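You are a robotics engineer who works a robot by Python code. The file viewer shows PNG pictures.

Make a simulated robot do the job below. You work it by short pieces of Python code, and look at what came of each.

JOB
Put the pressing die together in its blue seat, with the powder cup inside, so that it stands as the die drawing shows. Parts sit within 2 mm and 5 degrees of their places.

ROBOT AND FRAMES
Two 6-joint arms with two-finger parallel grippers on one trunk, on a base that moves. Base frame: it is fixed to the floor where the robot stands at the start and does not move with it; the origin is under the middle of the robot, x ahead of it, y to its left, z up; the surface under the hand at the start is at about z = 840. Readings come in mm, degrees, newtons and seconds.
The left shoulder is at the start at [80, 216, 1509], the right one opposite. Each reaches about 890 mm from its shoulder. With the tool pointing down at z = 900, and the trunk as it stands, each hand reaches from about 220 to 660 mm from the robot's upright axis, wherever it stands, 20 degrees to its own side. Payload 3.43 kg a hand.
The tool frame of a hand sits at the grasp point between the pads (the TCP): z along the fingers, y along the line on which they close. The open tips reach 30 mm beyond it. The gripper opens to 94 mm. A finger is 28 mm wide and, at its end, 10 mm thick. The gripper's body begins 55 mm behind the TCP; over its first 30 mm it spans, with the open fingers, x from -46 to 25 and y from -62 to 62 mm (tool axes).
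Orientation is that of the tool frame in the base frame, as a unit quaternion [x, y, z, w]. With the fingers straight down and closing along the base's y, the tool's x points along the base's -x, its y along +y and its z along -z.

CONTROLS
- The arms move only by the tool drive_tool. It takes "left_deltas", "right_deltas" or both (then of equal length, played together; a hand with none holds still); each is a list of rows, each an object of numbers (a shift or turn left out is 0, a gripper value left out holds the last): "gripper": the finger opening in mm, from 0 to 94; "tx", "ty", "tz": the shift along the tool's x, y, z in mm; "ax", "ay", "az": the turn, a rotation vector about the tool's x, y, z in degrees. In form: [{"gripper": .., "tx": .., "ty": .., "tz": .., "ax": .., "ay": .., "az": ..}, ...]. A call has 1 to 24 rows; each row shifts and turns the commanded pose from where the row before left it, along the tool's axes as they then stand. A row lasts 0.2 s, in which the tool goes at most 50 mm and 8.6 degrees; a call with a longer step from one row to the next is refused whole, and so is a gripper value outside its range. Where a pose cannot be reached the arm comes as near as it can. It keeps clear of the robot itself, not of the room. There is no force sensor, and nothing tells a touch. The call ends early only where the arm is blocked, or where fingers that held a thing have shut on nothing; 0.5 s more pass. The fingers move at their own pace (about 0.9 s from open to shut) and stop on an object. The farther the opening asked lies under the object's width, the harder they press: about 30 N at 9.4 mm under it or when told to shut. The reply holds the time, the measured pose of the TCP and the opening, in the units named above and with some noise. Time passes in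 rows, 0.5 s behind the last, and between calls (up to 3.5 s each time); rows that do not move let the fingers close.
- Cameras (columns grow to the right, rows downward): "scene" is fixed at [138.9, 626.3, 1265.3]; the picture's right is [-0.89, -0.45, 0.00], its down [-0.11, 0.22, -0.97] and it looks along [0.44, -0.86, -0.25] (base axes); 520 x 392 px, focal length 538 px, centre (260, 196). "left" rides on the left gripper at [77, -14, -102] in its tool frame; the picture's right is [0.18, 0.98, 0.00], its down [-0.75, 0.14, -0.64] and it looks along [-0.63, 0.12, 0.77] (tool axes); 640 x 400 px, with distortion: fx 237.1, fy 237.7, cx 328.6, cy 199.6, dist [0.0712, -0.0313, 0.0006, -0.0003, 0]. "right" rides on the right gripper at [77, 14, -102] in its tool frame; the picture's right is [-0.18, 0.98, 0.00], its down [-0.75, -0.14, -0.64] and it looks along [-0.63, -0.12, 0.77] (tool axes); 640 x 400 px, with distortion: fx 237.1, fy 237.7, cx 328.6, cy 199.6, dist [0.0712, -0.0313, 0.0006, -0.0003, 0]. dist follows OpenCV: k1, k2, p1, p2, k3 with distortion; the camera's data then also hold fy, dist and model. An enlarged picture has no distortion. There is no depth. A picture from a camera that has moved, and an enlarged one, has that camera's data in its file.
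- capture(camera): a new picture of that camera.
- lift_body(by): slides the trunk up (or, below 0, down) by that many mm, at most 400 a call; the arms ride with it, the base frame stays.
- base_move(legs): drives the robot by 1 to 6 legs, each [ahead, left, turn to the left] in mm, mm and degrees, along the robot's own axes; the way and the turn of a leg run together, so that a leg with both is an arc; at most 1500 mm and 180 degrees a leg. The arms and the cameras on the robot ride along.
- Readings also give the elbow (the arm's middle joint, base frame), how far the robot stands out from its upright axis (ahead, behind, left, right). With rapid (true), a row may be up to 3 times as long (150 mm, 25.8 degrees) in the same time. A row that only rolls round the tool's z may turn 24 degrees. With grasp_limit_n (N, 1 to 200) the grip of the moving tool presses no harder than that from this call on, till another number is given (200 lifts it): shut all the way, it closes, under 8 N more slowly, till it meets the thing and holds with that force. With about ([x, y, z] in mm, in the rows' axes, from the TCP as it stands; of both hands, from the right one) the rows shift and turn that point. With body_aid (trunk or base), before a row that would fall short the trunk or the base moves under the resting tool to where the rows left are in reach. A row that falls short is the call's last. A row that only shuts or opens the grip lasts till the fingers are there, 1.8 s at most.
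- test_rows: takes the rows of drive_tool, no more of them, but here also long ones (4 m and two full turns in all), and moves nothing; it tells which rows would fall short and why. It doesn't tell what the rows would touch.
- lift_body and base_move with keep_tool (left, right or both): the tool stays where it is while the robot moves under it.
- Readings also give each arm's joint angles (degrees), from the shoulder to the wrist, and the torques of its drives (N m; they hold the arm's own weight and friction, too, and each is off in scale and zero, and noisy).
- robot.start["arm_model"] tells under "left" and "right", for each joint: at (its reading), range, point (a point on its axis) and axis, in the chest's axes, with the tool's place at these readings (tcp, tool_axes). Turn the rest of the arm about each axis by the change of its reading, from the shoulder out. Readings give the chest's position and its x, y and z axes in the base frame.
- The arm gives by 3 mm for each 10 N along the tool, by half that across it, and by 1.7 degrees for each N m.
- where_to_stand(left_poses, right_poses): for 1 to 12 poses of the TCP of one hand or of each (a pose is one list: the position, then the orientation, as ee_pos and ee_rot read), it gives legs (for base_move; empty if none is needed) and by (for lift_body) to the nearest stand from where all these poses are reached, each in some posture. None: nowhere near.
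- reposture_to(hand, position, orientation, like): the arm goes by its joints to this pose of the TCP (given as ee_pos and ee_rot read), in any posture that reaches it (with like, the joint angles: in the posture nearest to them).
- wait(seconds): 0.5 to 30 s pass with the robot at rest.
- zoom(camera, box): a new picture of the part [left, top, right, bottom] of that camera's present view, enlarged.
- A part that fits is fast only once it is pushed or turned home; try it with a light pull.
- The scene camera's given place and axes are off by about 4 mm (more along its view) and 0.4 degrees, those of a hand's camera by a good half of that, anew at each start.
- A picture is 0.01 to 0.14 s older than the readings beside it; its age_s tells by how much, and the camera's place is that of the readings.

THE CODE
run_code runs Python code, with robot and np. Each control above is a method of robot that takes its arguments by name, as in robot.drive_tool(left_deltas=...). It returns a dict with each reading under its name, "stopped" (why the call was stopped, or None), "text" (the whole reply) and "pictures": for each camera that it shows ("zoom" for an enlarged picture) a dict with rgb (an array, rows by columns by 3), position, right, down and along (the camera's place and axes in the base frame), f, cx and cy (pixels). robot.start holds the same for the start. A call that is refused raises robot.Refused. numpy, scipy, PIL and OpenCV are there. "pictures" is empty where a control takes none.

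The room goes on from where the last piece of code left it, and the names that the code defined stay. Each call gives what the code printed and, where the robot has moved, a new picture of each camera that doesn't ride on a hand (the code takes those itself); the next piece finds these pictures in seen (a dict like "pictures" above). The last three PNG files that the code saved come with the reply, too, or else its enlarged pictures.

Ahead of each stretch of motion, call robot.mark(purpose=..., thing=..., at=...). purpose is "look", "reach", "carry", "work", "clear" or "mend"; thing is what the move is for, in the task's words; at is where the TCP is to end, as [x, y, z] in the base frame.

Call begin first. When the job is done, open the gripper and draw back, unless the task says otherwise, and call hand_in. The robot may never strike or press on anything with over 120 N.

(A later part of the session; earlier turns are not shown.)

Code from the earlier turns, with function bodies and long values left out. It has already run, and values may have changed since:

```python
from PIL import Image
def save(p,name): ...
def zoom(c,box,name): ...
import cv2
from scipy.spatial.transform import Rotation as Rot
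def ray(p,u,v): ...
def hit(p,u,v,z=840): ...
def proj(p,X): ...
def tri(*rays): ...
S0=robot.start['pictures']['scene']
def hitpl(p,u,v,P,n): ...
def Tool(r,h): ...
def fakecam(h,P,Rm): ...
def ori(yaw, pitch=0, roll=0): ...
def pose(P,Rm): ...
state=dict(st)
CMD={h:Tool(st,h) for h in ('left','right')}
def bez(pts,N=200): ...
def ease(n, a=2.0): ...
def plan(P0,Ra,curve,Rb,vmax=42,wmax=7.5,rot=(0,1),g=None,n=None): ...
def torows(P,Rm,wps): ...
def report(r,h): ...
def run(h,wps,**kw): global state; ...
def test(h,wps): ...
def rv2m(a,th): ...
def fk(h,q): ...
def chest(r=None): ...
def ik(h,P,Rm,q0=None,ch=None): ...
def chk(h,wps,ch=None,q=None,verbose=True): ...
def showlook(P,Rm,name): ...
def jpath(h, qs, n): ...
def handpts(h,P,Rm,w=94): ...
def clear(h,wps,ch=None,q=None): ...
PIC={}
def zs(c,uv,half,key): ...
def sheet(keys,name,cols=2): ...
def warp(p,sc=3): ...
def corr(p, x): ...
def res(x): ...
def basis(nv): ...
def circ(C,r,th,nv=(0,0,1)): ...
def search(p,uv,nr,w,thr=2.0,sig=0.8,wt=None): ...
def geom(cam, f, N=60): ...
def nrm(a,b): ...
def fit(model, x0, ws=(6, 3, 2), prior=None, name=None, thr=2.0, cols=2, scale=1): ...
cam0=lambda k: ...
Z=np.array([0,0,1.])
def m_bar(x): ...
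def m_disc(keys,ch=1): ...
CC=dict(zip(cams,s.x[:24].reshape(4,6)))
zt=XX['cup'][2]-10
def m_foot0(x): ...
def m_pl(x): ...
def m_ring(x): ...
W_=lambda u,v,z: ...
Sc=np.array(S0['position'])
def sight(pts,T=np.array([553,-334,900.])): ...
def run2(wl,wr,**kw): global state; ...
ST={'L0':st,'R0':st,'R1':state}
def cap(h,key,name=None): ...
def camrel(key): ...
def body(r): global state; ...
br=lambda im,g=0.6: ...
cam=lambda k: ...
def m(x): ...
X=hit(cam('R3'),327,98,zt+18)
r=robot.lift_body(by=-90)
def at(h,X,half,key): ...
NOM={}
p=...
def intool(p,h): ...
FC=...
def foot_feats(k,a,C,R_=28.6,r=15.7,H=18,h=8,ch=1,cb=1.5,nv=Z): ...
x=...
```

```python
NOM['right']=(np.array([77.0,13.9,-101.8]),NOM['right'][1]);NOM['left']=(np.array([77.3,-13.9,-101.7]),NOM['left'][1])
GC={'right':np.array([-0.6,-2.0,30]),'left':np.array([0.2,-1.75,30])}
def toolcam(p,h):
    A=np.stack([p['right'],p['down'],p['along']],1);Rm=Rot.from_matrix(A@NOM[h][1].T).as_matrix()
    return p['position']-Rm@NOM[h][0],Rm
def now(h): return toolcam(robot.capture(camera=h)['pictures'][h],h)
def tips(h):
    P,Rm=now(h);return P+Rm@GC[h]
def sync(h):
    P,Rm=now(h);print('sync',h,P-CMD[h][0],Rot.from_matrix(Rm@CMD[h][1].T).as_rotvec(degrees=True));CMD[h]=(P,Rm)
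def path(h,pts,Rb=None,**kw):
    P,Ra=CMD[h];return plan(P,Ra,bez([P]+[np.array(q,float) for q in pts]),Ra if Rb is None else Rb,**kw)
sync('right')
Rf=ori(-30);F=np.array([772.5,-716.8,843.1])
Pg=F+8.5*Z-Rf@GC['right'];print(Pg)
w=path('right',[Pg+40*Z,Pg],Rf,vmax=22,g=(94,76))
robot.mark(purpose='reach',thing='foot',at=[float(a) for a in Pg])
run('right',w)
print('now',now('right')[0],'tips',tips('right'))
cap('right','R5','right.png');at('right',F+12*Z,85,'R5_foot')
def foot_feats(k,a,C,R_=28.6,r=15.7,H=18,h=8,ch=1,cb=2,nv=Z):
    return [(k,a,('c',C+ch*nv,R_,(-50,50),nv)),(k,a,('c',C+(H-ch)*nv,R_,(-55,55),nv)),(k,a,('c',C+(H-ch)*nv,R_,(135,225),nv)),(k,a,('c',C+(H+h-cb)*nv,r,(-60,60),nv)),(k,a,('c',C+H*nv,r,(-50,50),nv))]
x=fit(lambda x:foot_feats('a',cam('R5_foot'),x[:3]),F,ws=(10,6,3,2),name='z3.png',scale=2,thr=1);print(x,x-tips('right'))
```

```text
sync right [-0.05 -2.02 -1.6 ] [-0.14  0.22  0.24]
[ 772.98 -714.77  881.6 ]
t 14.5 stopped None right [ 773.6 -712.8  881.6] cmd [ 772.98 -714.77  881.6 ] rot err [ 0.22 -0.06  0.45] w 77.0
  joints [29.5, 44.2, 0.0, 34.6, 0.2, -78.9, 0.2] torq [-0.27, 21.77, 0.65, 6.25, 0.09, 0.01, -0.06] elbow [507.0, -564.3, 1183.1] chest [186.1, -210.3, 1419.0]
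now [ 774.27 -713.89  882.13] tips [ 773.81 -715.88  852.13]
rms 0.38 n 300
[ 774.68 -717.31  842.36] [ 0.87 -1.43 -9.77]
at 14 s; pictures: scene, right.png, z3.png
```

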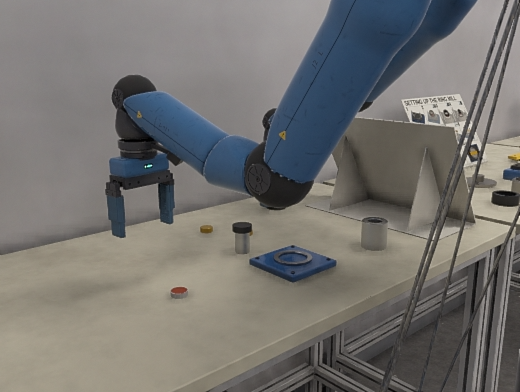

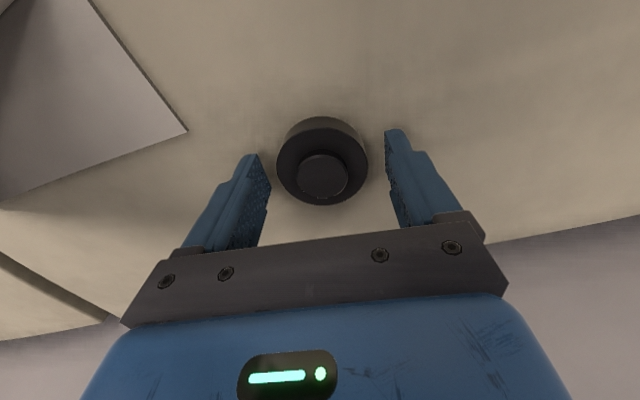

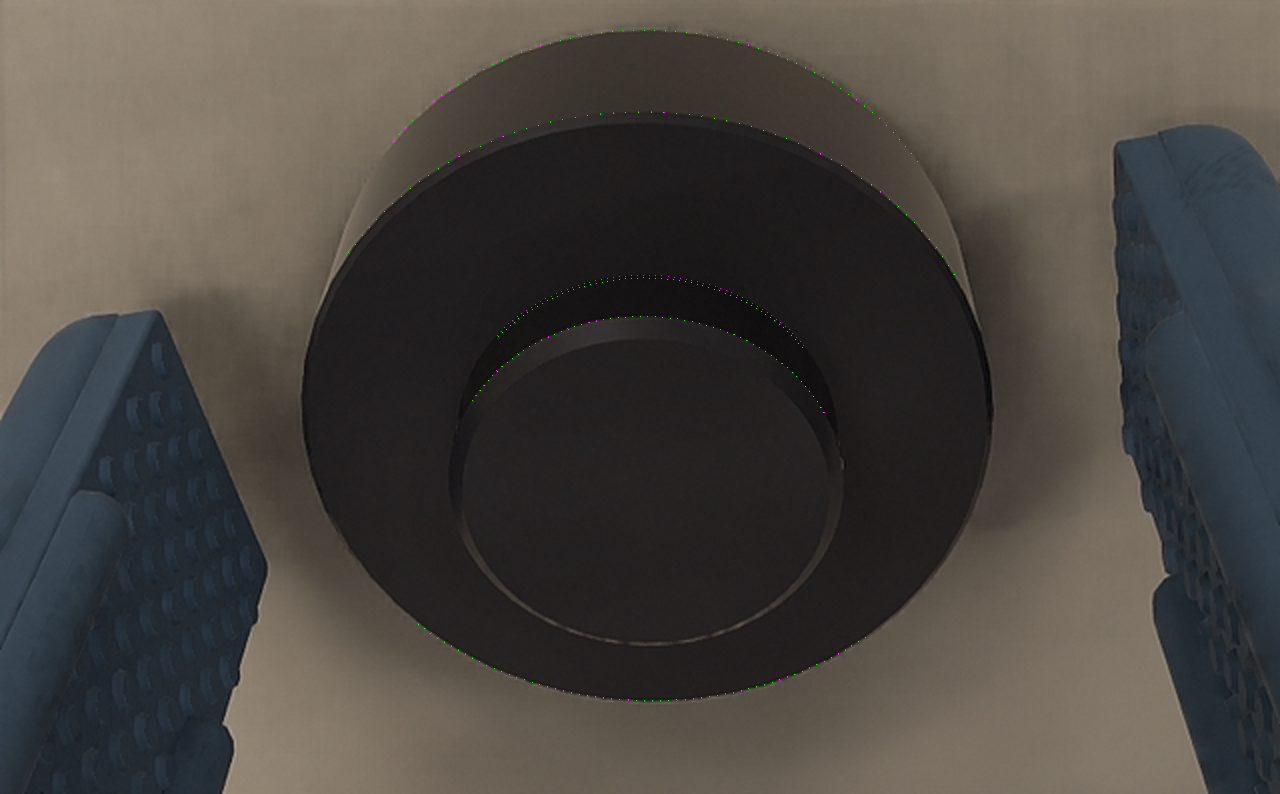

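```python
print([hit(corr(intool(PIC['R5_foot'],'right'),CC['R']),*uv,30) for uv in ((79,155),(133.5,285),(557.5,71))])
P,Rm=CMD['right'];Q=P+[0.3,-1.0,-1.2]
run('right',[(Q,Rm,66),(Q,Rm,0)])
cap('right','R6');at('right',F+12*Z,85,'R6_foot')
x=fit(lambda x:foot_feats('a',cam('R6_foot'),x[:3]),x,ws=(10,6,3,2),name='z3.png',scale=2,thr=1);print(x,x-tips('right'))
P,Rm=now('right');print(P,Rm.T@(x-P))
```

```text
[array([ 13.62, -41.39,  30.  ]), array([-13.98, -41.48,  30.  ]), array([13.95, 37.52, 30.  ])]
t 15.7 stopped None right [ 774.3 -715.4  881.7] cmd [ 773.28 -715.77  880.4 ] rot err [ 0.22 -0.06 -0.13] w 57.2
  joints [29.6, 45.0, 0.0, 32.9, 0.3, -78.0, 0.5] torq [-0.28, 21.96, 0.92, 6.1, 0.0, 0.11, 0.01] elbow [509.7, -565.9, 1189.0] chest [185.7, -210.2, 1419.0]
rms 0.36 n 300
[ 773.94 -716.55  841.78] [ 0.41  0.21 -8.66]
[ 773.97 -714.81  880.45] [-0.85 -1.64 38.66]
at 16 s; pictures: scene, z3.png
```

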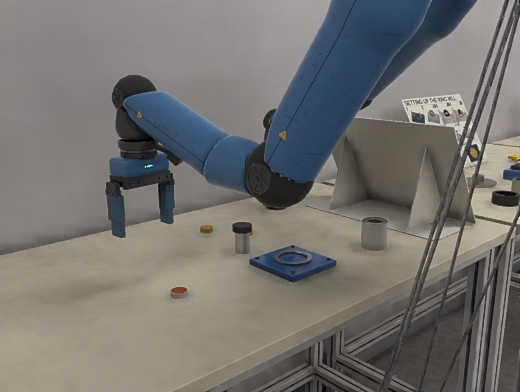

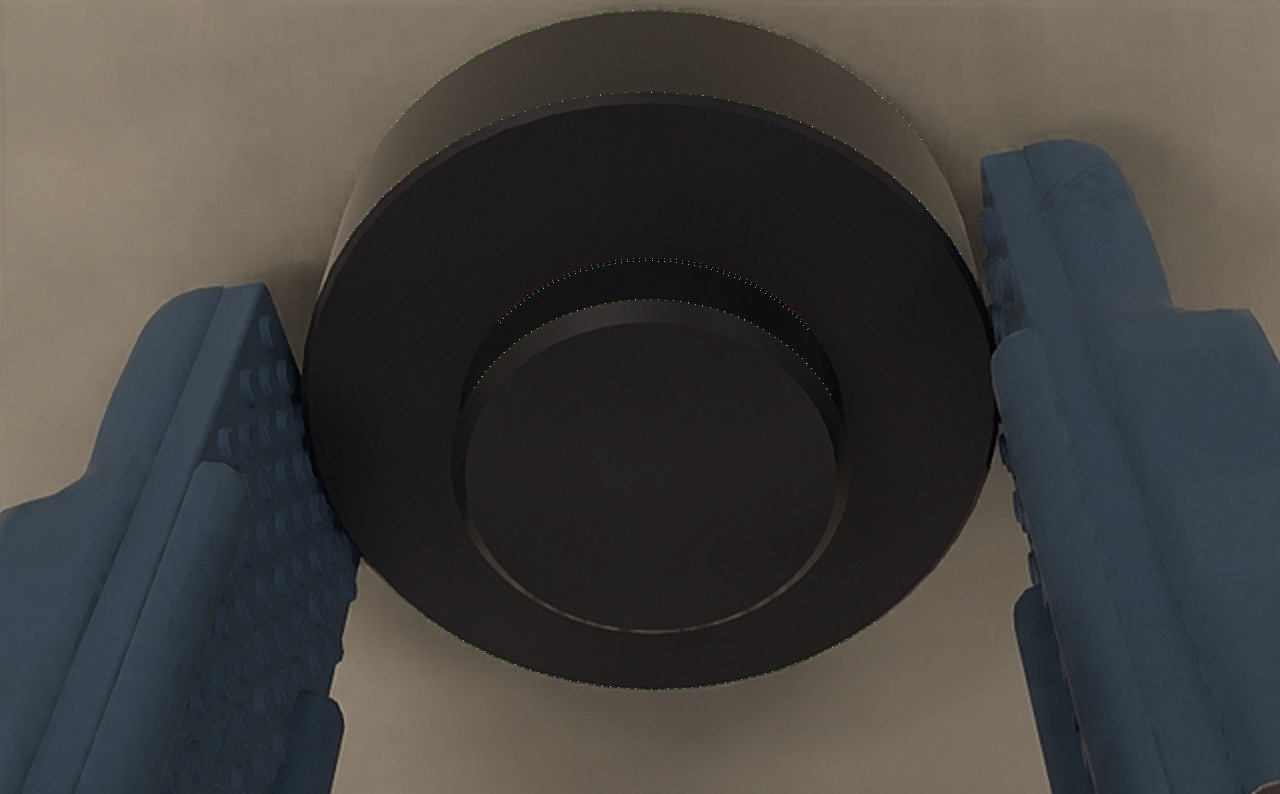

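```python
HF=Rm.T@(x-P)
sync('right')
SEAT=np.array([553.0,-334.3,857.3]);R0d=ori(0)
Ph=SEAT+16*Z-R0d@HF
P=CMD['right'][0]
w=path('right',[P+75*Z,P*0.5+Ph*0.5+[-10,0,70],Ph+[0,-15,45],Ph],R0d,rot=(0.1,0.85))
clear('right',w);t=test('right',w)
if 'every row' in t['text']:
    robot.mark(purpose='carry',thing='foot',at=[float(a) for a in Ph-16*Z])
    run('right',w)
    cap('right','R7','right.png');P,Rm=now('right');print(P)
    at('right',SEAT+12*Z,105,'R7_foot');zs('scene',(292,252),44,'S7')
    x=fit(lambda x:foot_feats('a',cam('R7_foot'),x[:3],nv=np.array([x[3],x[4],1.])),[*(P+Rm@HF),0,0],ws=(6,3,2),name='z3.png',scale=2,thr=1);print(x[:3],np.degrees(x[3:]),Rm.T@(x[:3]-P))
    Image.fromarray(cv2.resize(PIC['S7']['rgb'],None,fx=2,fy=2,interpolation=cv2.INTER_CUBIC)).save('z1.png')
```

```text
sync right [0.69 0.96 0.05] [ 0.16 -0.08 -0.24]
[ 773. -713.  890.] [ 30.  43.  38.   0. -81.   1.] e0.0 m34 hand 139 arm 122 elb [ 505. -562. 1181.] low 860
[ 763. -698.  913.] [ 29.  37.  53.   0. -90.   2.] e0.0 m25 hand 136 arm 132 elb [ 484. -546. 1154.] low 883
[ 744. -667.  930.] [ 27.  31.  67.   0. -98.   1.] e0.0 m17 hand 143 arm 151 elb [ 459. -523. 1126.] low 900
[ 724. -634.  940.] [  25.   25.   79.    0. -104.   -0.] e0.0 m11 hand 154 arm 176 elb [ 435. -503. 1106.] low 910
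[ 704. -601.  946.] [  22.   20.   88.    0. -108.   -1.] e0.0 m7 hand 172 arm 201 elb [ 412. -484. 1091.] low 916
[ 683. -567.  950.] [  19.   15.   95.    0. -110.   -1.] e0.0 m5 hand 189 arm 211 elb [ 389. -467. 1079.] low 920
[ 663. -533.  952.] [  15.   11.  102.    0. -112.   -1.] e0.0 m3 hand 208 arm 217 elb [ 366. -453. 1070.] low 922
[ 642. -499.  953.] [  11.    7.  107.    0. -114.   -0.] e0.0 m1 hand 229 arm 223 elb [ 342. -441. 1063.] low 923
[ 622. -464.  952.] [   6.    3.  112.    0. -114.    1.] e0.0 m1 hand 252 arm 229 elb [ 319. -431. 1059.] low 922
[ 602. -430.  949.] [   1.   -1.  115.    0. -114.    3.] e0.0 m1 hand 276 arm 233 elb [ 298. -426. 1056.] low 919
[ 583. -395.  944.] [  -5.   -4.  117.    0. -114.    6.] e0.0 m1 hand 301 arm 236 elb [ 279. -424. 1055.] low 914
[ 565. -361.  934.] [ -12.   -6.  118.    0. -112.   12.] e0.0 m3 hand 328 arm 236 elb [ 263. -426. 1055.] low 904
[ 554. -338.  920.] [ -17.   -8.  117.    0. -109.   17.] e0.0 m6 hand 350 arm 235 elb [ 255. -429. 1055.] low 890
[ 552. -333.  912.] [ -18.   -8.  116.    0. -108.   18.] e0.0 m7 hand 357 arm 234 elb [ 254. -429. 1055.] low 882
14 rows
every row is in reach
t 19.0 stopped None right [ 551.1 -333.5  911.5] cmd [ 552.15 -332.66  911.96] rot err [0.   0.23 0.23] w 57.2
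  joints [-18.1, -7.8, 0.0, 115.6, -0.1, -107.9, 17.8] torq [0.15, 8.15, 0.69, 7.98, 0.13, -0.01, -0.01] elbow [253.8, -429.5, 1051.9] chest [186.3, -210.5, 1419.0]
[ 550.61 -333.7   910.47]
rms 0.33 n 297
[ 551.49 -335.44  871.68] [0.17 0.35] [-1.   -1.66 38.79]
at 19 s; pictures: scene, right.png, z3.png, z1.png
```

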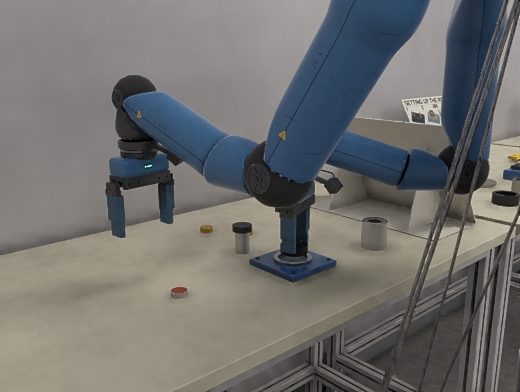

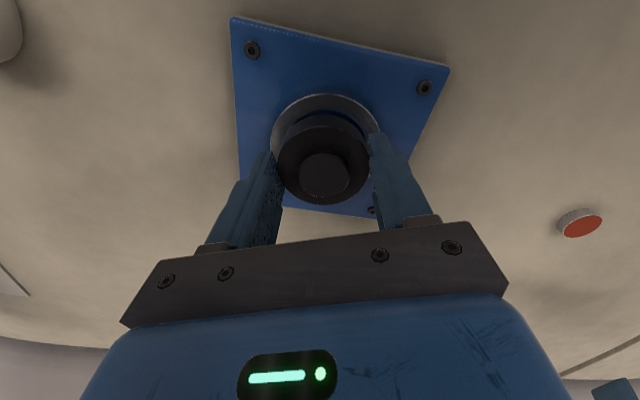

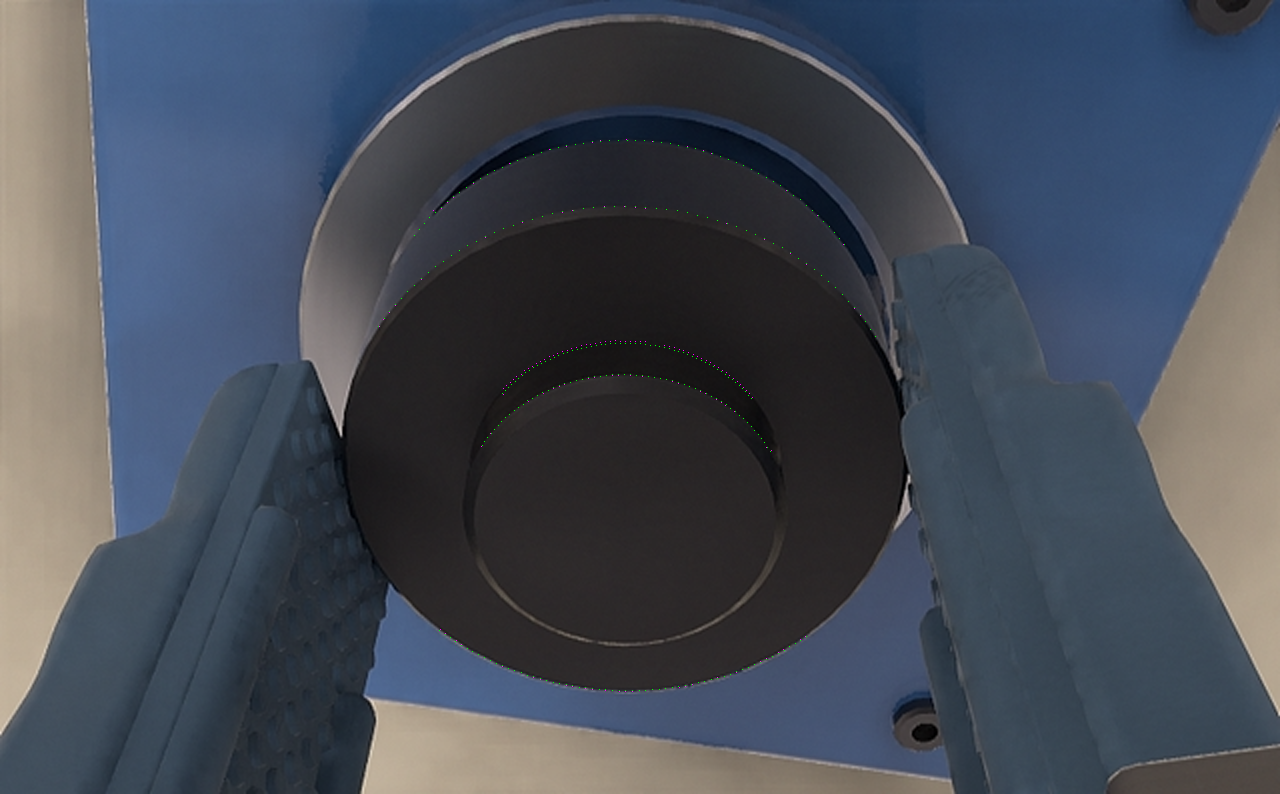

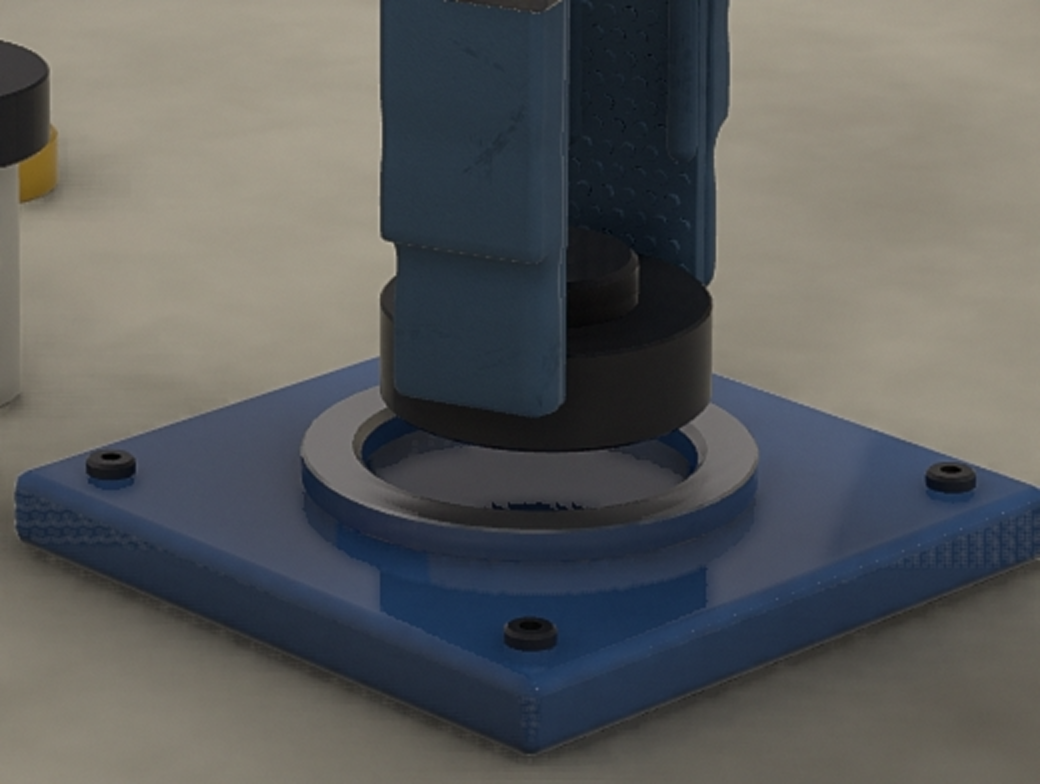

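```python
def ringS(k,a,C,ro=39.7,ri=30.9,co=0.6):
    return [(k,a,('c',C-co*Z,ro,(-125,125))),(k,a,('c',C,ri,(-110,110)))]
xs=fit(lambda x:ringS('s',cam('S7'),x[:3],x[3],x[4]),[553,-334.3,863.3,39.7,30.9],ws=(3,2,1.5),prior=lambda x:[(x[:3]-[553,-334.3,863.3])@S0['along']*10],name='z1.png',scale=2);print(xs)
def ringH(k,a,C,ro=39.7,ri=30.9,co=0.6,ci=1.5):
    return [(k,a,('c',C-co*Z,ro,(-60,75))),(k,a,('c',C,ri,(-55,50))),(k,a,('c',C,ro-co,(-45,45)))]
xh=fit(lambda x:ringH('a',cam('R7_foot'),x[:3],xs[3],x[3])[:1],[553,-334.3,863.3,30.9],ws=(8,4,2),prior=lambda x:[x[3]-30.9]);print(xh)
xh=fit(lambda x:ringH('a',cam('R7_foot'),x[:3],xs[3],x[3],x[4]),[*xh,0.6],ws=(3,2,1.5),name='z2.png',scale=2);print(xh)
def sil(k,a,C,r,h0,h1,nv=None,sides=(1,-1)): return [(k,a,('s',C,r,(h0,h1),nv,s_)) for s_ in sides]
xfs=fit(lambda y:sil('s',cam('S7'),y[:3],28.6,6,15)+[('s',cam('S7'),('c',y[:3]+Z,28.6,(-70,70)))],x[:3],ws=(6,3,2),prior=lambda y:[(y[:3]-x[:3])@S0['along']*10],name='z3.png',scale=2)
print('scene foot',xfs,'rel',xfs-xs[:3],(xfs-xs[:3])@S0['right']);print('hand rel',x[:3]-xh[:3],(x[:3]-xh[:3])@S0['right'])
```

```text
rms 0.29 n 118
[ 552.63 -334.52  863.41   39.75   30.86]
rms 0.41 n 61
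[ 555.2  -334.88  861.53   30.9 ]
rms 0.21 n 179
[ 555.96 -334.9   858.14   30.13    0.01]
rms 0.37 n 101
scene foot [ 550.47 -336.04  871.97] rel [-2.16 -1.52  8.56] 2.6156955241350714
hand rel [-4.48 -0.54 13.54] 4.235164690246754
at 19 s; pictures: z1.png, z2.png, z3.png
```

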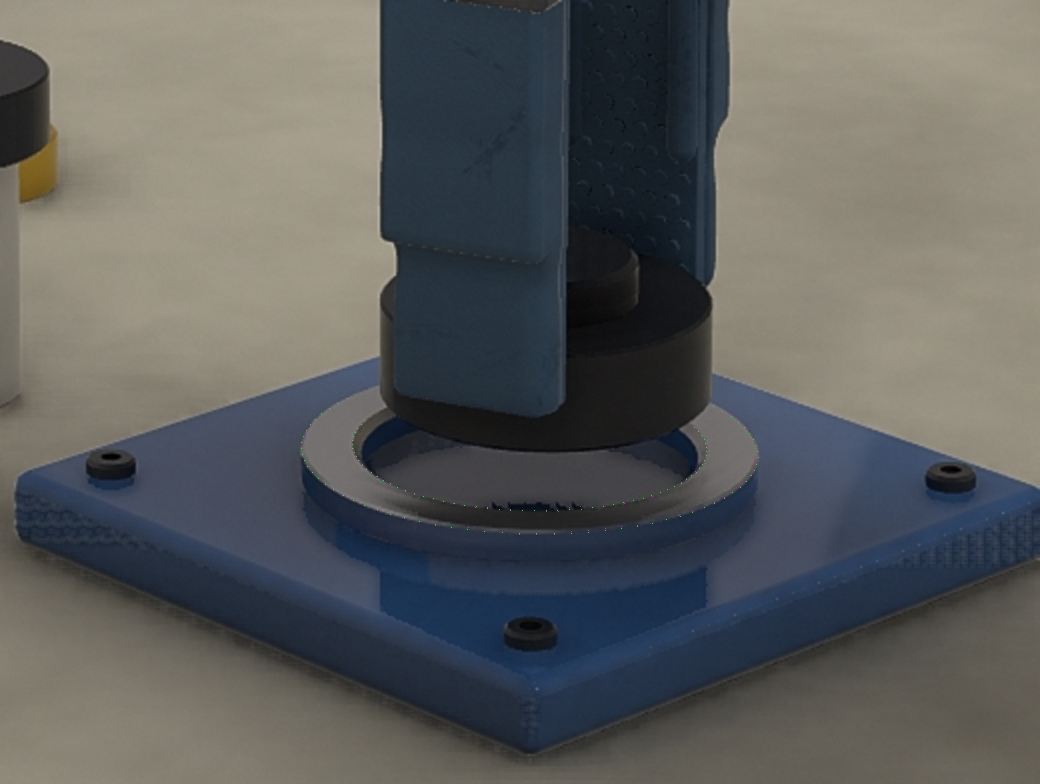

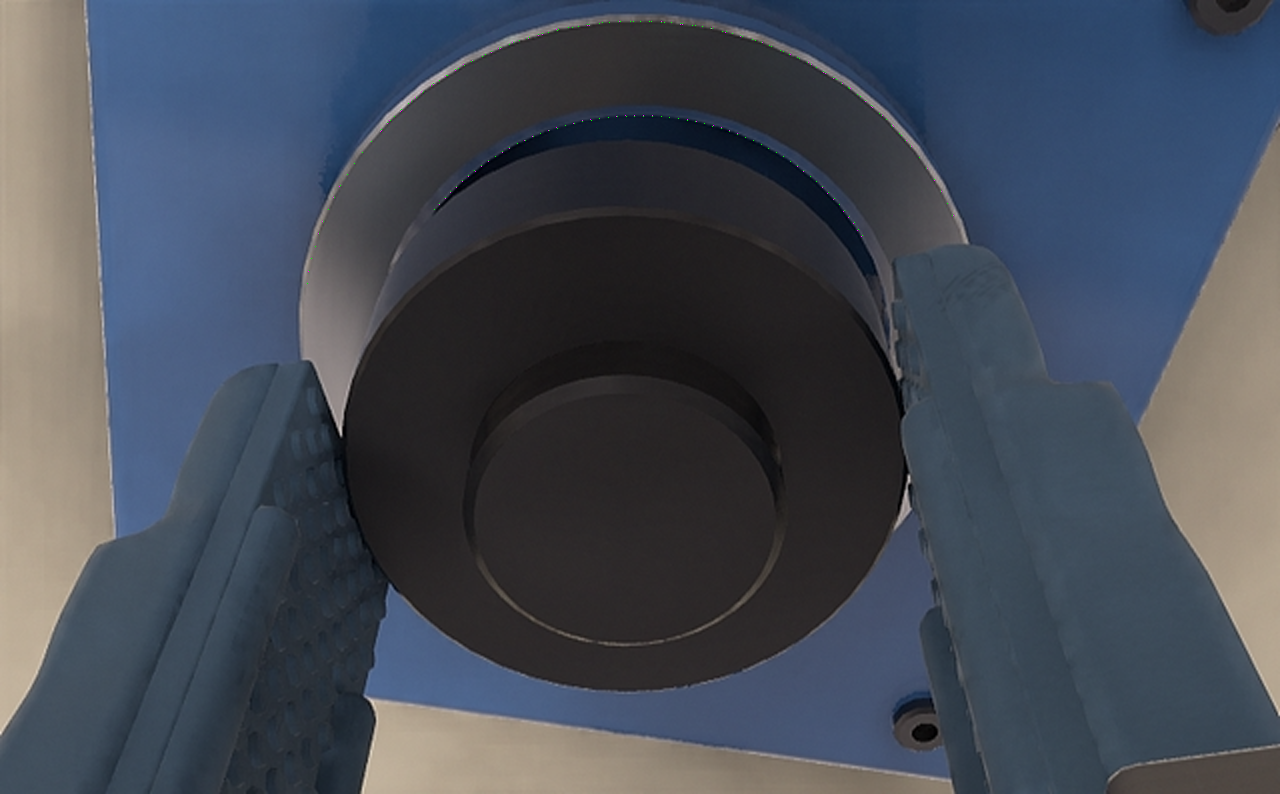

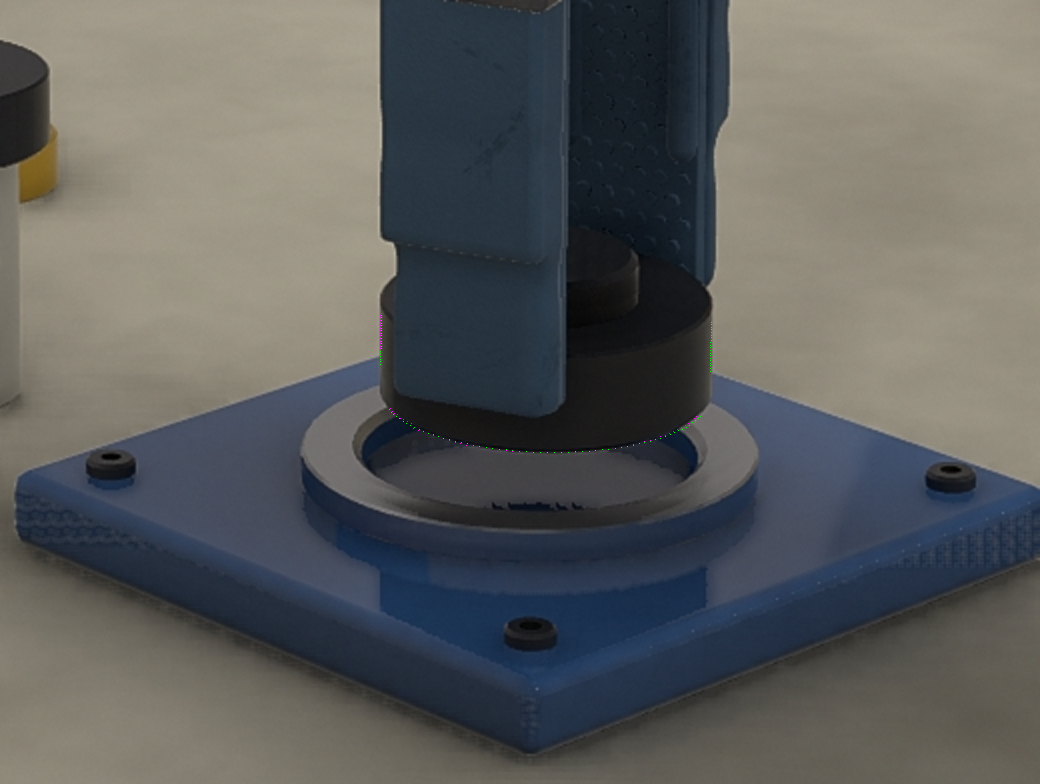

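```python
RING=xs[:3].copy()
def steps(h,ds,g=None,Rb=None,**kw):
    P,Rm=CMD[h];w=[]
    for d in ds:
        P=P+np.array(d,float);w.append((P,Rm if Rb is None else Rb,g))
    return run(h,w,**kw)
steps('right',[(1.6,0.45,-2),(1.0,0.3,-3),(0,0,-3),(0,0,-3),(0,0,-2.5),(0,0,-1.8)])
P,Rm=now('right');print(P)
at('right',SEAT+12*Z,105,'R8_foot');zs('scene',(292,252),44,'S8')
x=fit(lambda x:foot_feats('a',cam('R8_foot'),x[:3],nv=np.array([x[3],x[4],1.])),[*(P+Rm@HF),0,0],ws=(6,3,2),name='z3.png',scale=2,thr=1);print(x[:3],np.degrees(x[3:]),Rm.T@(x[:3]-P))
y0=RING-6*Z
xfs=fit(lambda y:sil('s',cam('S8'),y[:3],28.6,9,15)+[('s',cam('S8'),('c',y[:3]+18*Z,27.6,(95,125))),('s',cam('S8'),('c',y[:3]+17*Z,28.6,(15,70)))],y0,ws=(4,3,2),thr=1,prior=lambda y:[(y[:3]-y0)@S0['along']*10],name='z1.png',scale=2)
print('rel',xfs-RING,(xfs-RING)@S0['right'])
```

```text
t 21.2 stopped None right [ 553.3 -332.8  896. ] cmd [ 554.75 -331.91  896.66] rot err [0.   0.23 0.23] w 57.2
  joints [-18.0, -7.8, 0.0, 112.9, -0.1, -105.3, 17.6] torq [-0.31, 8.53, 0.09, 7.65, -0.05, -0.01, 0.01] elbow [252.1, -429.0, 1054.1] chest [186.3, -210.4, 1419.0]
[ 554.09 -333.82  896.61]
rms 0.36 n 288
[ 555.2  -335.54  857.74] [-0.19  0.25] [-1.16 -1.6  38.87]
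rms 0.37 n 161
rel [ 0.36 -0.51 -3.62] -0.09257824444766559
at 21 s; pictures: scene, z3.png, z1.png
```

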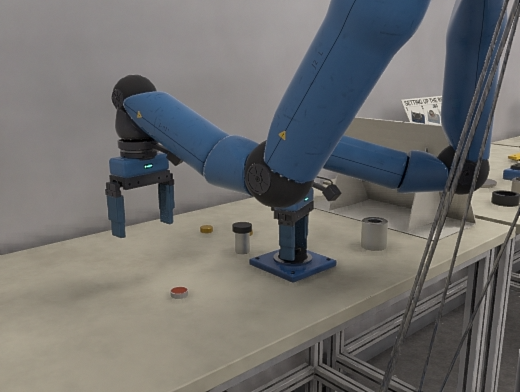

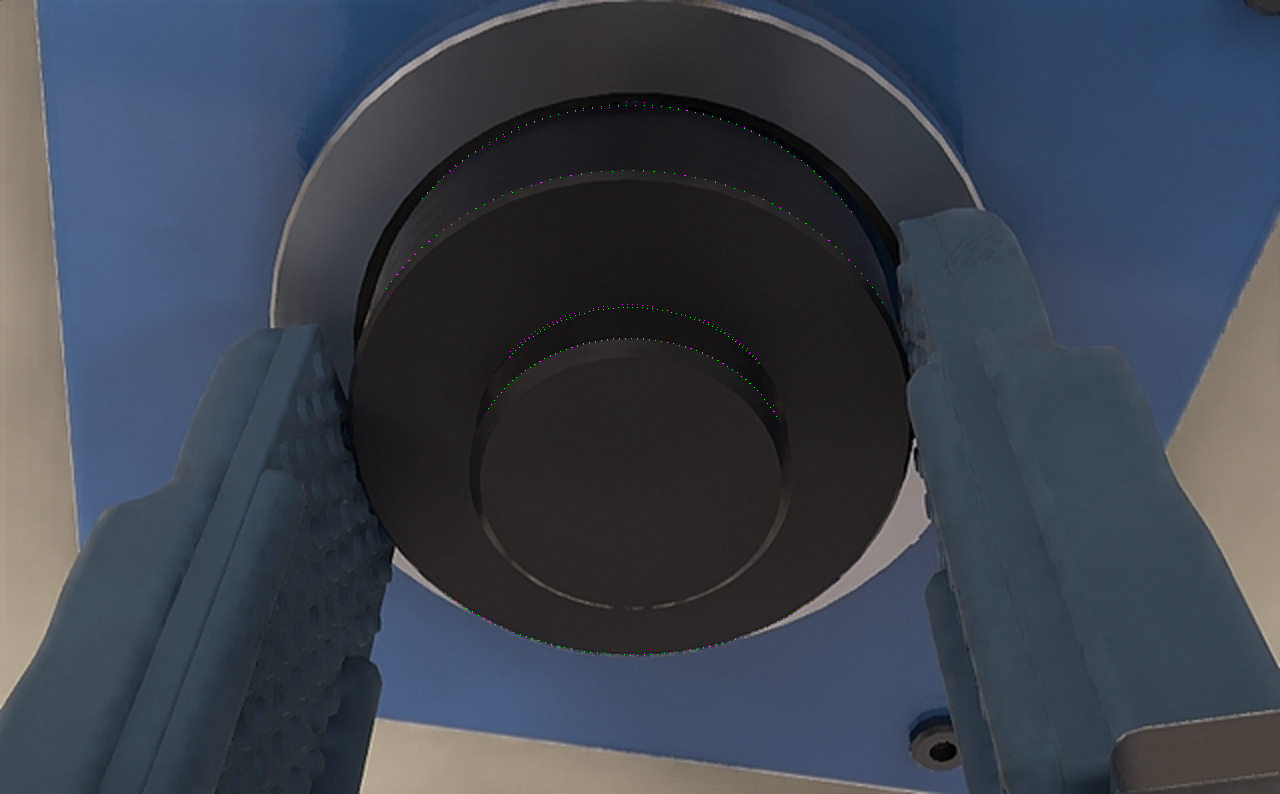

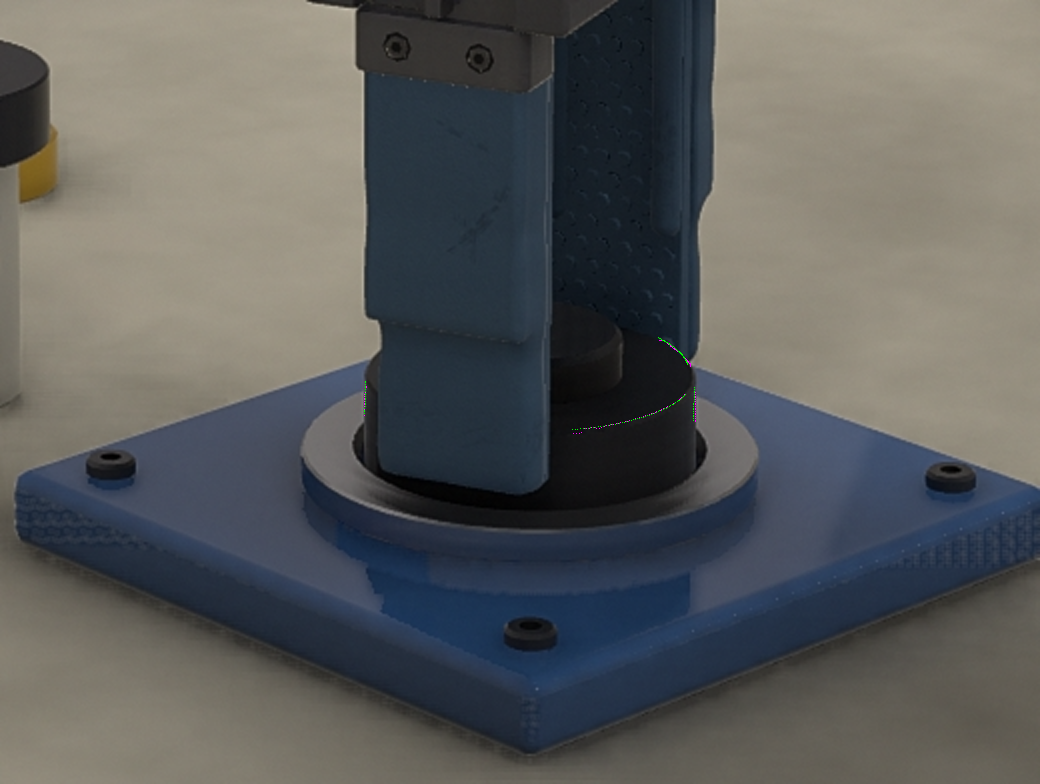

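```python
robot.mark(purpose='clear',thing='foot',at=[554,-333,930])
steps('right',[(0,0,0)],g=70)
at('right',SEAT+12*Z,105,'R9_foot');P,Rm=now('right')
x=fit(lambda x:foot_feats('a',cam('R9_foot'),x[:3],nv=np.array([x[3],x[4],1.])),[*(P+Rm@HF),0,0],ws=(6,3,2),thr=1);print(x[:3],np.degrees(x[3:]),Rm.T@(x[:3]-P))
G1=np.array([835,-445,843.0])
Pp=G1+32*Z-R0d@GC['right'];P=CMD['right'][0]
w=path('right',[P+58*Z,P+[30,-5,72],[700,-390,985],Pp+[-25,0,60],Pp],R0d,vmax=40)
w=[(a,b,70 if i<3 else 54) for i,(a,b,_) in enumerate(w)]
clear('right',w);t=test('right',w)
```

```text
t 22.0 stopped None right [ 555.  -331.5  896.9] cmd [ 554.75 -331.91  896.66] rot err [0.   0.23 0.23] w 70.2
  joints [-18.0, -7.8, 0.0, 113.0, 0.0, -105.4, 17.7] torq [-0.09, 6.84, 0.8, 6.18, 0.03, 0.03, -0.02] elbow [253.1, -431.2, 1054.0] chest [185.7, -210.2, 1419.0]
rms 0.38 n 256
[ 555.92 -334.46  847.06] [ 5.84 -3.02] [-2.58 -1.03 50.04]
[ 555. -332.  907.] [ -18.   -7.  114.    0. -107.   18.] e0.0 m8 hand 361 arm 234 elb [ 256. -429. 1055.] low 877
[ 565. -335.  934.] [ -17.   -5.  117.    0. -112.   17.] e0.0 m3 hand 351 arm 237 elb [ 270. -424. 1055.] low 904
[ 596. -346.  955.] [ -13.    0.  116.    0. -116.   13.] e0.0 m-1 hand 345 arm 241 elb [ 302. -417. 1057.] low 925
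[ 632. -361.  964.] [ -10.    5.  111.    0. -116.   10.] e0.0 m-1 hand 341 arm 246 elb [ 335. -413. 1062.] low 934
[ 668. -377.  967.] [  -7.   11.  105.    0. -115.    7.] e0.0 m-0 hand 339 arm 251 elb [ 367. -413. 1070.] low 937
[ 705. -393.  966.] [  -4.   16.   97.    0. -113.    4.] e0.0 m2 hand 337 arm 256 elb [ 399. -416. 1080.] low 936
[ 741. -409.  961.] [  -2.   21.   89.    0. -110.    2.] e0.0 m5 hand 336 arm 263 elb [ 429. -420. 1094.] low 931
[ 776. -424.  952.] [  -0.   26.   78.    0. -105.    0.] e0.0 m10 hand 337 arm 271 elb [ 460. -425. 1111.] low 922
[ 810. -437.  935.] [  1.  32.  66.  -0. -98.  -1.] e0.0 m17 hand 343 arm 280 elb [ 490. -430. 1132.] low 905
[ 830. -443.  914.] [  2.  37.  54.  -0. -91.  -2.] e0.0 m24 hand 352 arm 288 elb [ 512. -433. 1151.] low 884
[ 834. -443.  905.] [  2.  38.  50.  -0. -88.  -2.] e0.0 m27 hand 357 arm 291 elb [ 518. -433. 1157.] low 875
11 rows
right hand would fall short: row 4 (row 4: joint 5 at its end (1 is at the shoulder); short by 30.0 mm and 0.0 degrees; another posture of the arm reaches the last pose; with body_aid the robot looks for a place from which the rows are in reach)
at 22 s; pictures: scene, 132_zoom.png
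```

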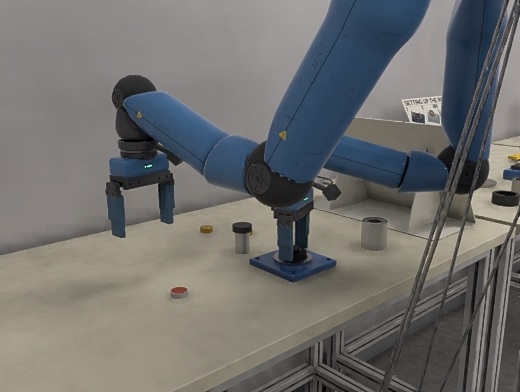

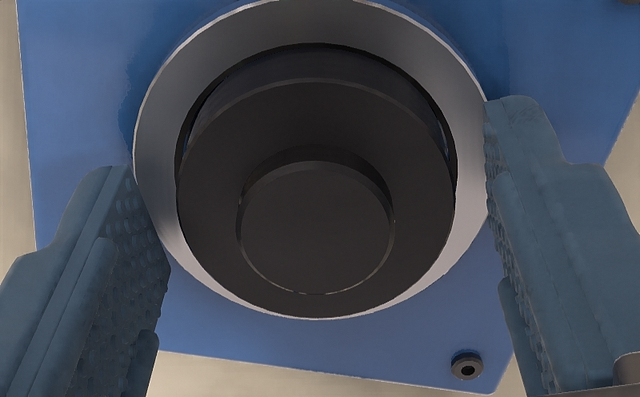

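```python
w=path('right',[P+52*Z,P+[30,-25,58],[700,-460,965],Pp+[-25,0,55],Pp],R0d,vmax=40)
w=[(a,b,70 if i<2 else 54) for i,(a,b,_) in enumerate(w)]
clear('right',w);t=test('right',w)
def disc_feats(k,a,C,r=15.7,H=12,ch=1,nv=Z,near=55):
    return [(k,a,('c',C+ch*nv,r,(-near,near),nv)),(k,a,('c',C+(H-ch)*nv,r,(-near,near),nv)),(k,a,('c',C+(H-ch)*nv,r,(180-near,180+near),nv))]
if 'every row' in t['text']:
    robot.mark(purpose='reach',thing='anvil',at=[835,-445,875])
    run('right',w)
    cap('right','R10','right.png');at('right',G1+6*Z,54,'R10_g');zs('scene',(292,252),44,'S10')
    Image.fromarray(cv2.resize(PIC['S10']['rgb'],None,fx=2,fy=2,interpolation=cv2.INTER_CUBIC)).save('z1.png')
    x=fit(lambda x:disc_feats('a',cam('R10_g'),x[:3])[::2],G1,ws=(14,6,3,2),name='z3.png',scale=2,thr=1);print(x,tips('right'))
```

```text
[ 555. -332.  906.] [ -18.   -7.  114.    0. -107.   18.] e0.0 m8 hand 361 arm 234 elb [ 256. -429. 1055.] low 876
[ 567. -342.  931.] [ -16.   -5.  117.    0. -111.   16.] e0.0 m4 hand 347 arm 236 elb [ 269. -425. 1055.] low 901
[ 595. -363.  945.] [ -11.   -1.  115.    0. -114.   11.] e0.0 m1 hand 333 arm 239 elb [ 295. -420. 1056.] low 915
[ 628. -384.  952.] [  -7.    4.  111.    0. -114.    7.] e0.0 m1 hand 323 arm 241 elb [ 325. -419. 1060.] low 922
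[ 662. -402.  955.] [  -3.    9.  105.    0. -114.    3.] e0.0 m1 hand 317 arm 243 elb [ 356. -420. 1067.] low 925
[ 697. -418.  955.] [  -1.   14.   98.    0. -112.    1.] e0.0 m3 hand 315 arm 248 elb [ 388. -424. 1076.] low 925
[ 734. -431.  952.] [   1.   19.   89.    0. -109.   -1.] e0.0 m6 hand 317 arm 255 elb [ 421. -427. 1090.] low 922
[ 771. -440.  946.] [   2.   25.   79.   -0. -104.   -2.] e0.0 m11 hand 323 arm 264 elb [ 454. -431. 1108.] low 916
[ 807. -443.  932.] [  2.  32.  66.  -0. -98.  -2.] e0.0 m17 hand 337 arm 276 elb [ 488. -433. 1131.] low 902
[ 829. -443.  913.] [  2.  37.  54.  -0. -91.  -2.] e0.0 m24 hand 351 arm 287 elb [ 512. -433. 1151.] low 883
[ 834. -443.  905.] [  2.  38.  50.  -0. -88.  -2.] e0.0 m27 hand 357 arm 291 elb [ 518. -433. 1157.] low 875
11 rows
every row is in reach
t 25.4 stopped None right [ 835.8 -442.   904.4] cmd [ 834.4 -443.   905. ] rot err [0.   0.23 0.23] w 54.3
  joints [1.5, 38.5, 0.0, 49.3, -0.1, -88.1, -1.8] torq [0.19, 19.87, 0.36, 6.39, -0.05, 0.09, -0.05] elbow [520.6, -433.4, 1158.9] chest [185.9, -210.3, 1419.0]
rms 0.18 n 120
[ 836.63 -445.06  842.5 ] [ 835.04 -443.89  873.87]
at 25 s; pictures: scene, right.png, z1.png, z3.png
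```

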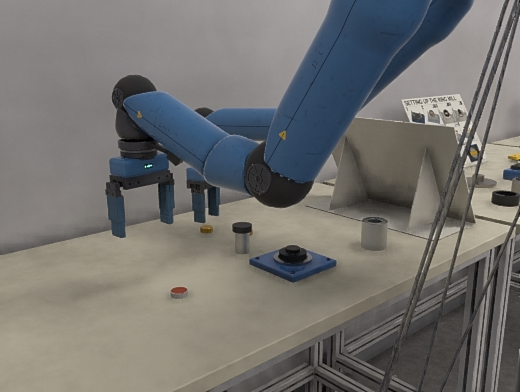

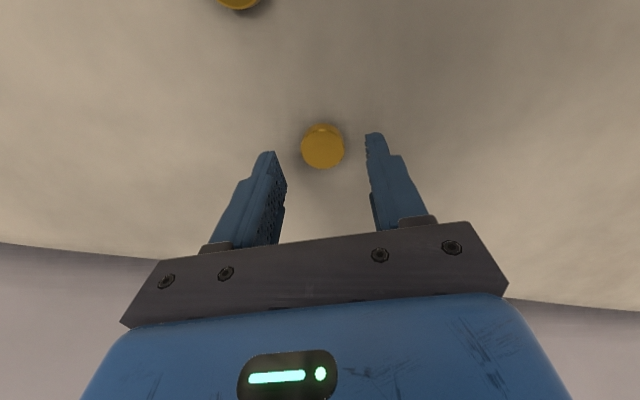

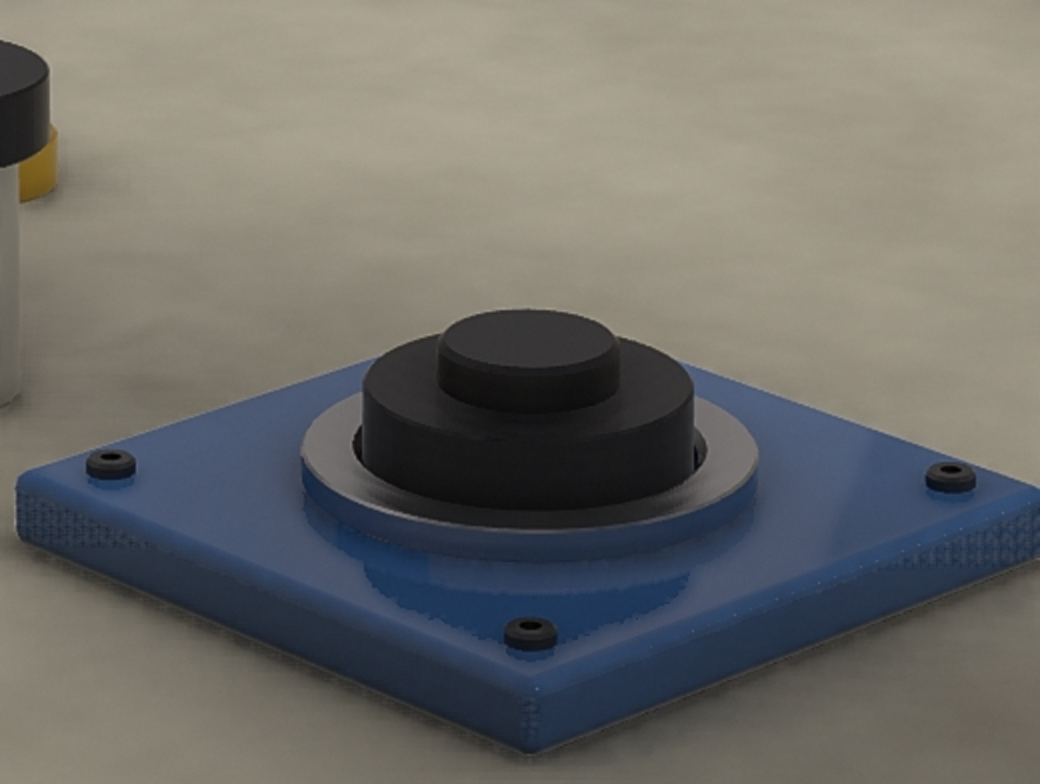

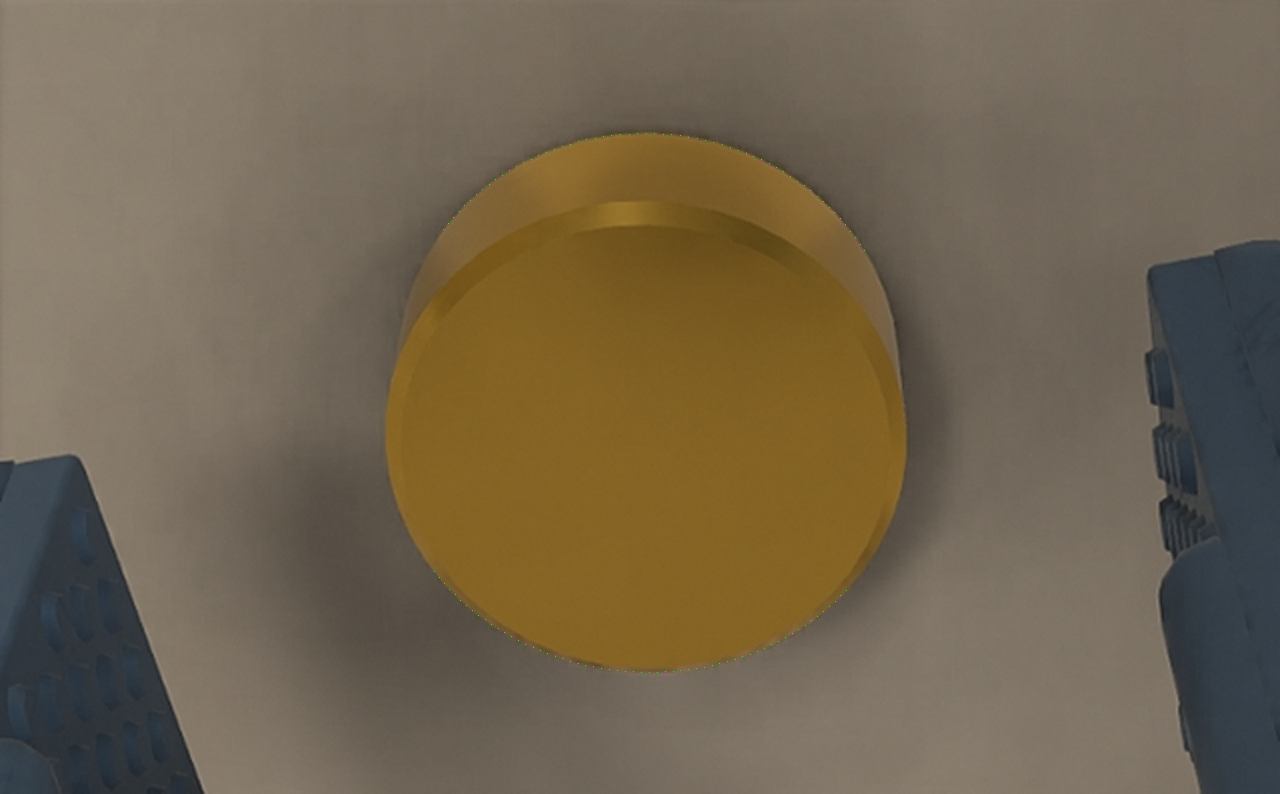

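```python
a=cam('S10');y0=RING-6*Z
SA=np.array(S0['along']);SA=(RING-Sc)/np.linalg.norm(RING-Sc);SH=np.array([SA[0],SA[1],0]);SH/=np.linalg.norm(SH);SR=np.array([SH[1],-SH[0],0]);print(SH,SR)
def mf(y): 
    C=y[:3];return sil('s',a,C,28.6,9,16)+[('s',a,('c',C+18*Z,27.6,(100,140))),('s',a,('c',C+18*Z,27.6,(-140,-100))),('s',a,('c',C+y[3]*Z,14.2,(115,245)))]
FS=fit(mf,[*y0,26],ws=(4,3,2),thr=1,prior=lambda y:[(y[:3]-y0)@SH*10],name='z1.png',scale=2);print(FS,FS[:3]-RING,(FS[:3]-RING)@SR)
a=cam('R10_g')
def md(y):
    C=y[:3];H,ch=y[3:5];r=15.7
    return [('a',a,('c',C+ch*Z,r,(-70,70))),('a',a,('c',C+(H-ch)*Z,r,(-180,180))),('a',a,('c',C+H*Z,r-ch,(-40,40)))]
y=fit(md,[*x,12,1.3],ws=(4,3,2),name='z3.png',scale=2,thr=1);print(y,y[:3]-tips('right'))
zs('scene',(206,218),40,'S10b');a=cam('S10b');P,Rm=now('right')
im=cv2.resize(a['rgb'],None,fx=2,fy=2,interpolation=cv2.INTER_CUBIC)
for sx in (-14,14):
    for sy in (-28,28):
        u,v=proj(a,P+Rm@(GC['right']+[sx,sy,0])+(np.array([833.3,-444.5,843.4])-y[:3]))[0]*2;cv2.circle(im,(int(u),int(v)),2,(255,0,0),-1)
Image.fromarray(im).save('z2.png')
```

```text
[ 0.4  -0.92  0.  ] [-0.92 -0.4   0.  ]
rms 0.30 n 221
[ 552.85 -334.42  857.72   25.78] [ 0.22  0.1  -5.7 ] -0.238478498418973
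rms 0.20 n 175
[ 836.45 -445.02  843.01   11.74    0.98] [  1.41  -1.13 -30.87]
at 25 s; pictures: z1.png, z3.png, z2.png
```

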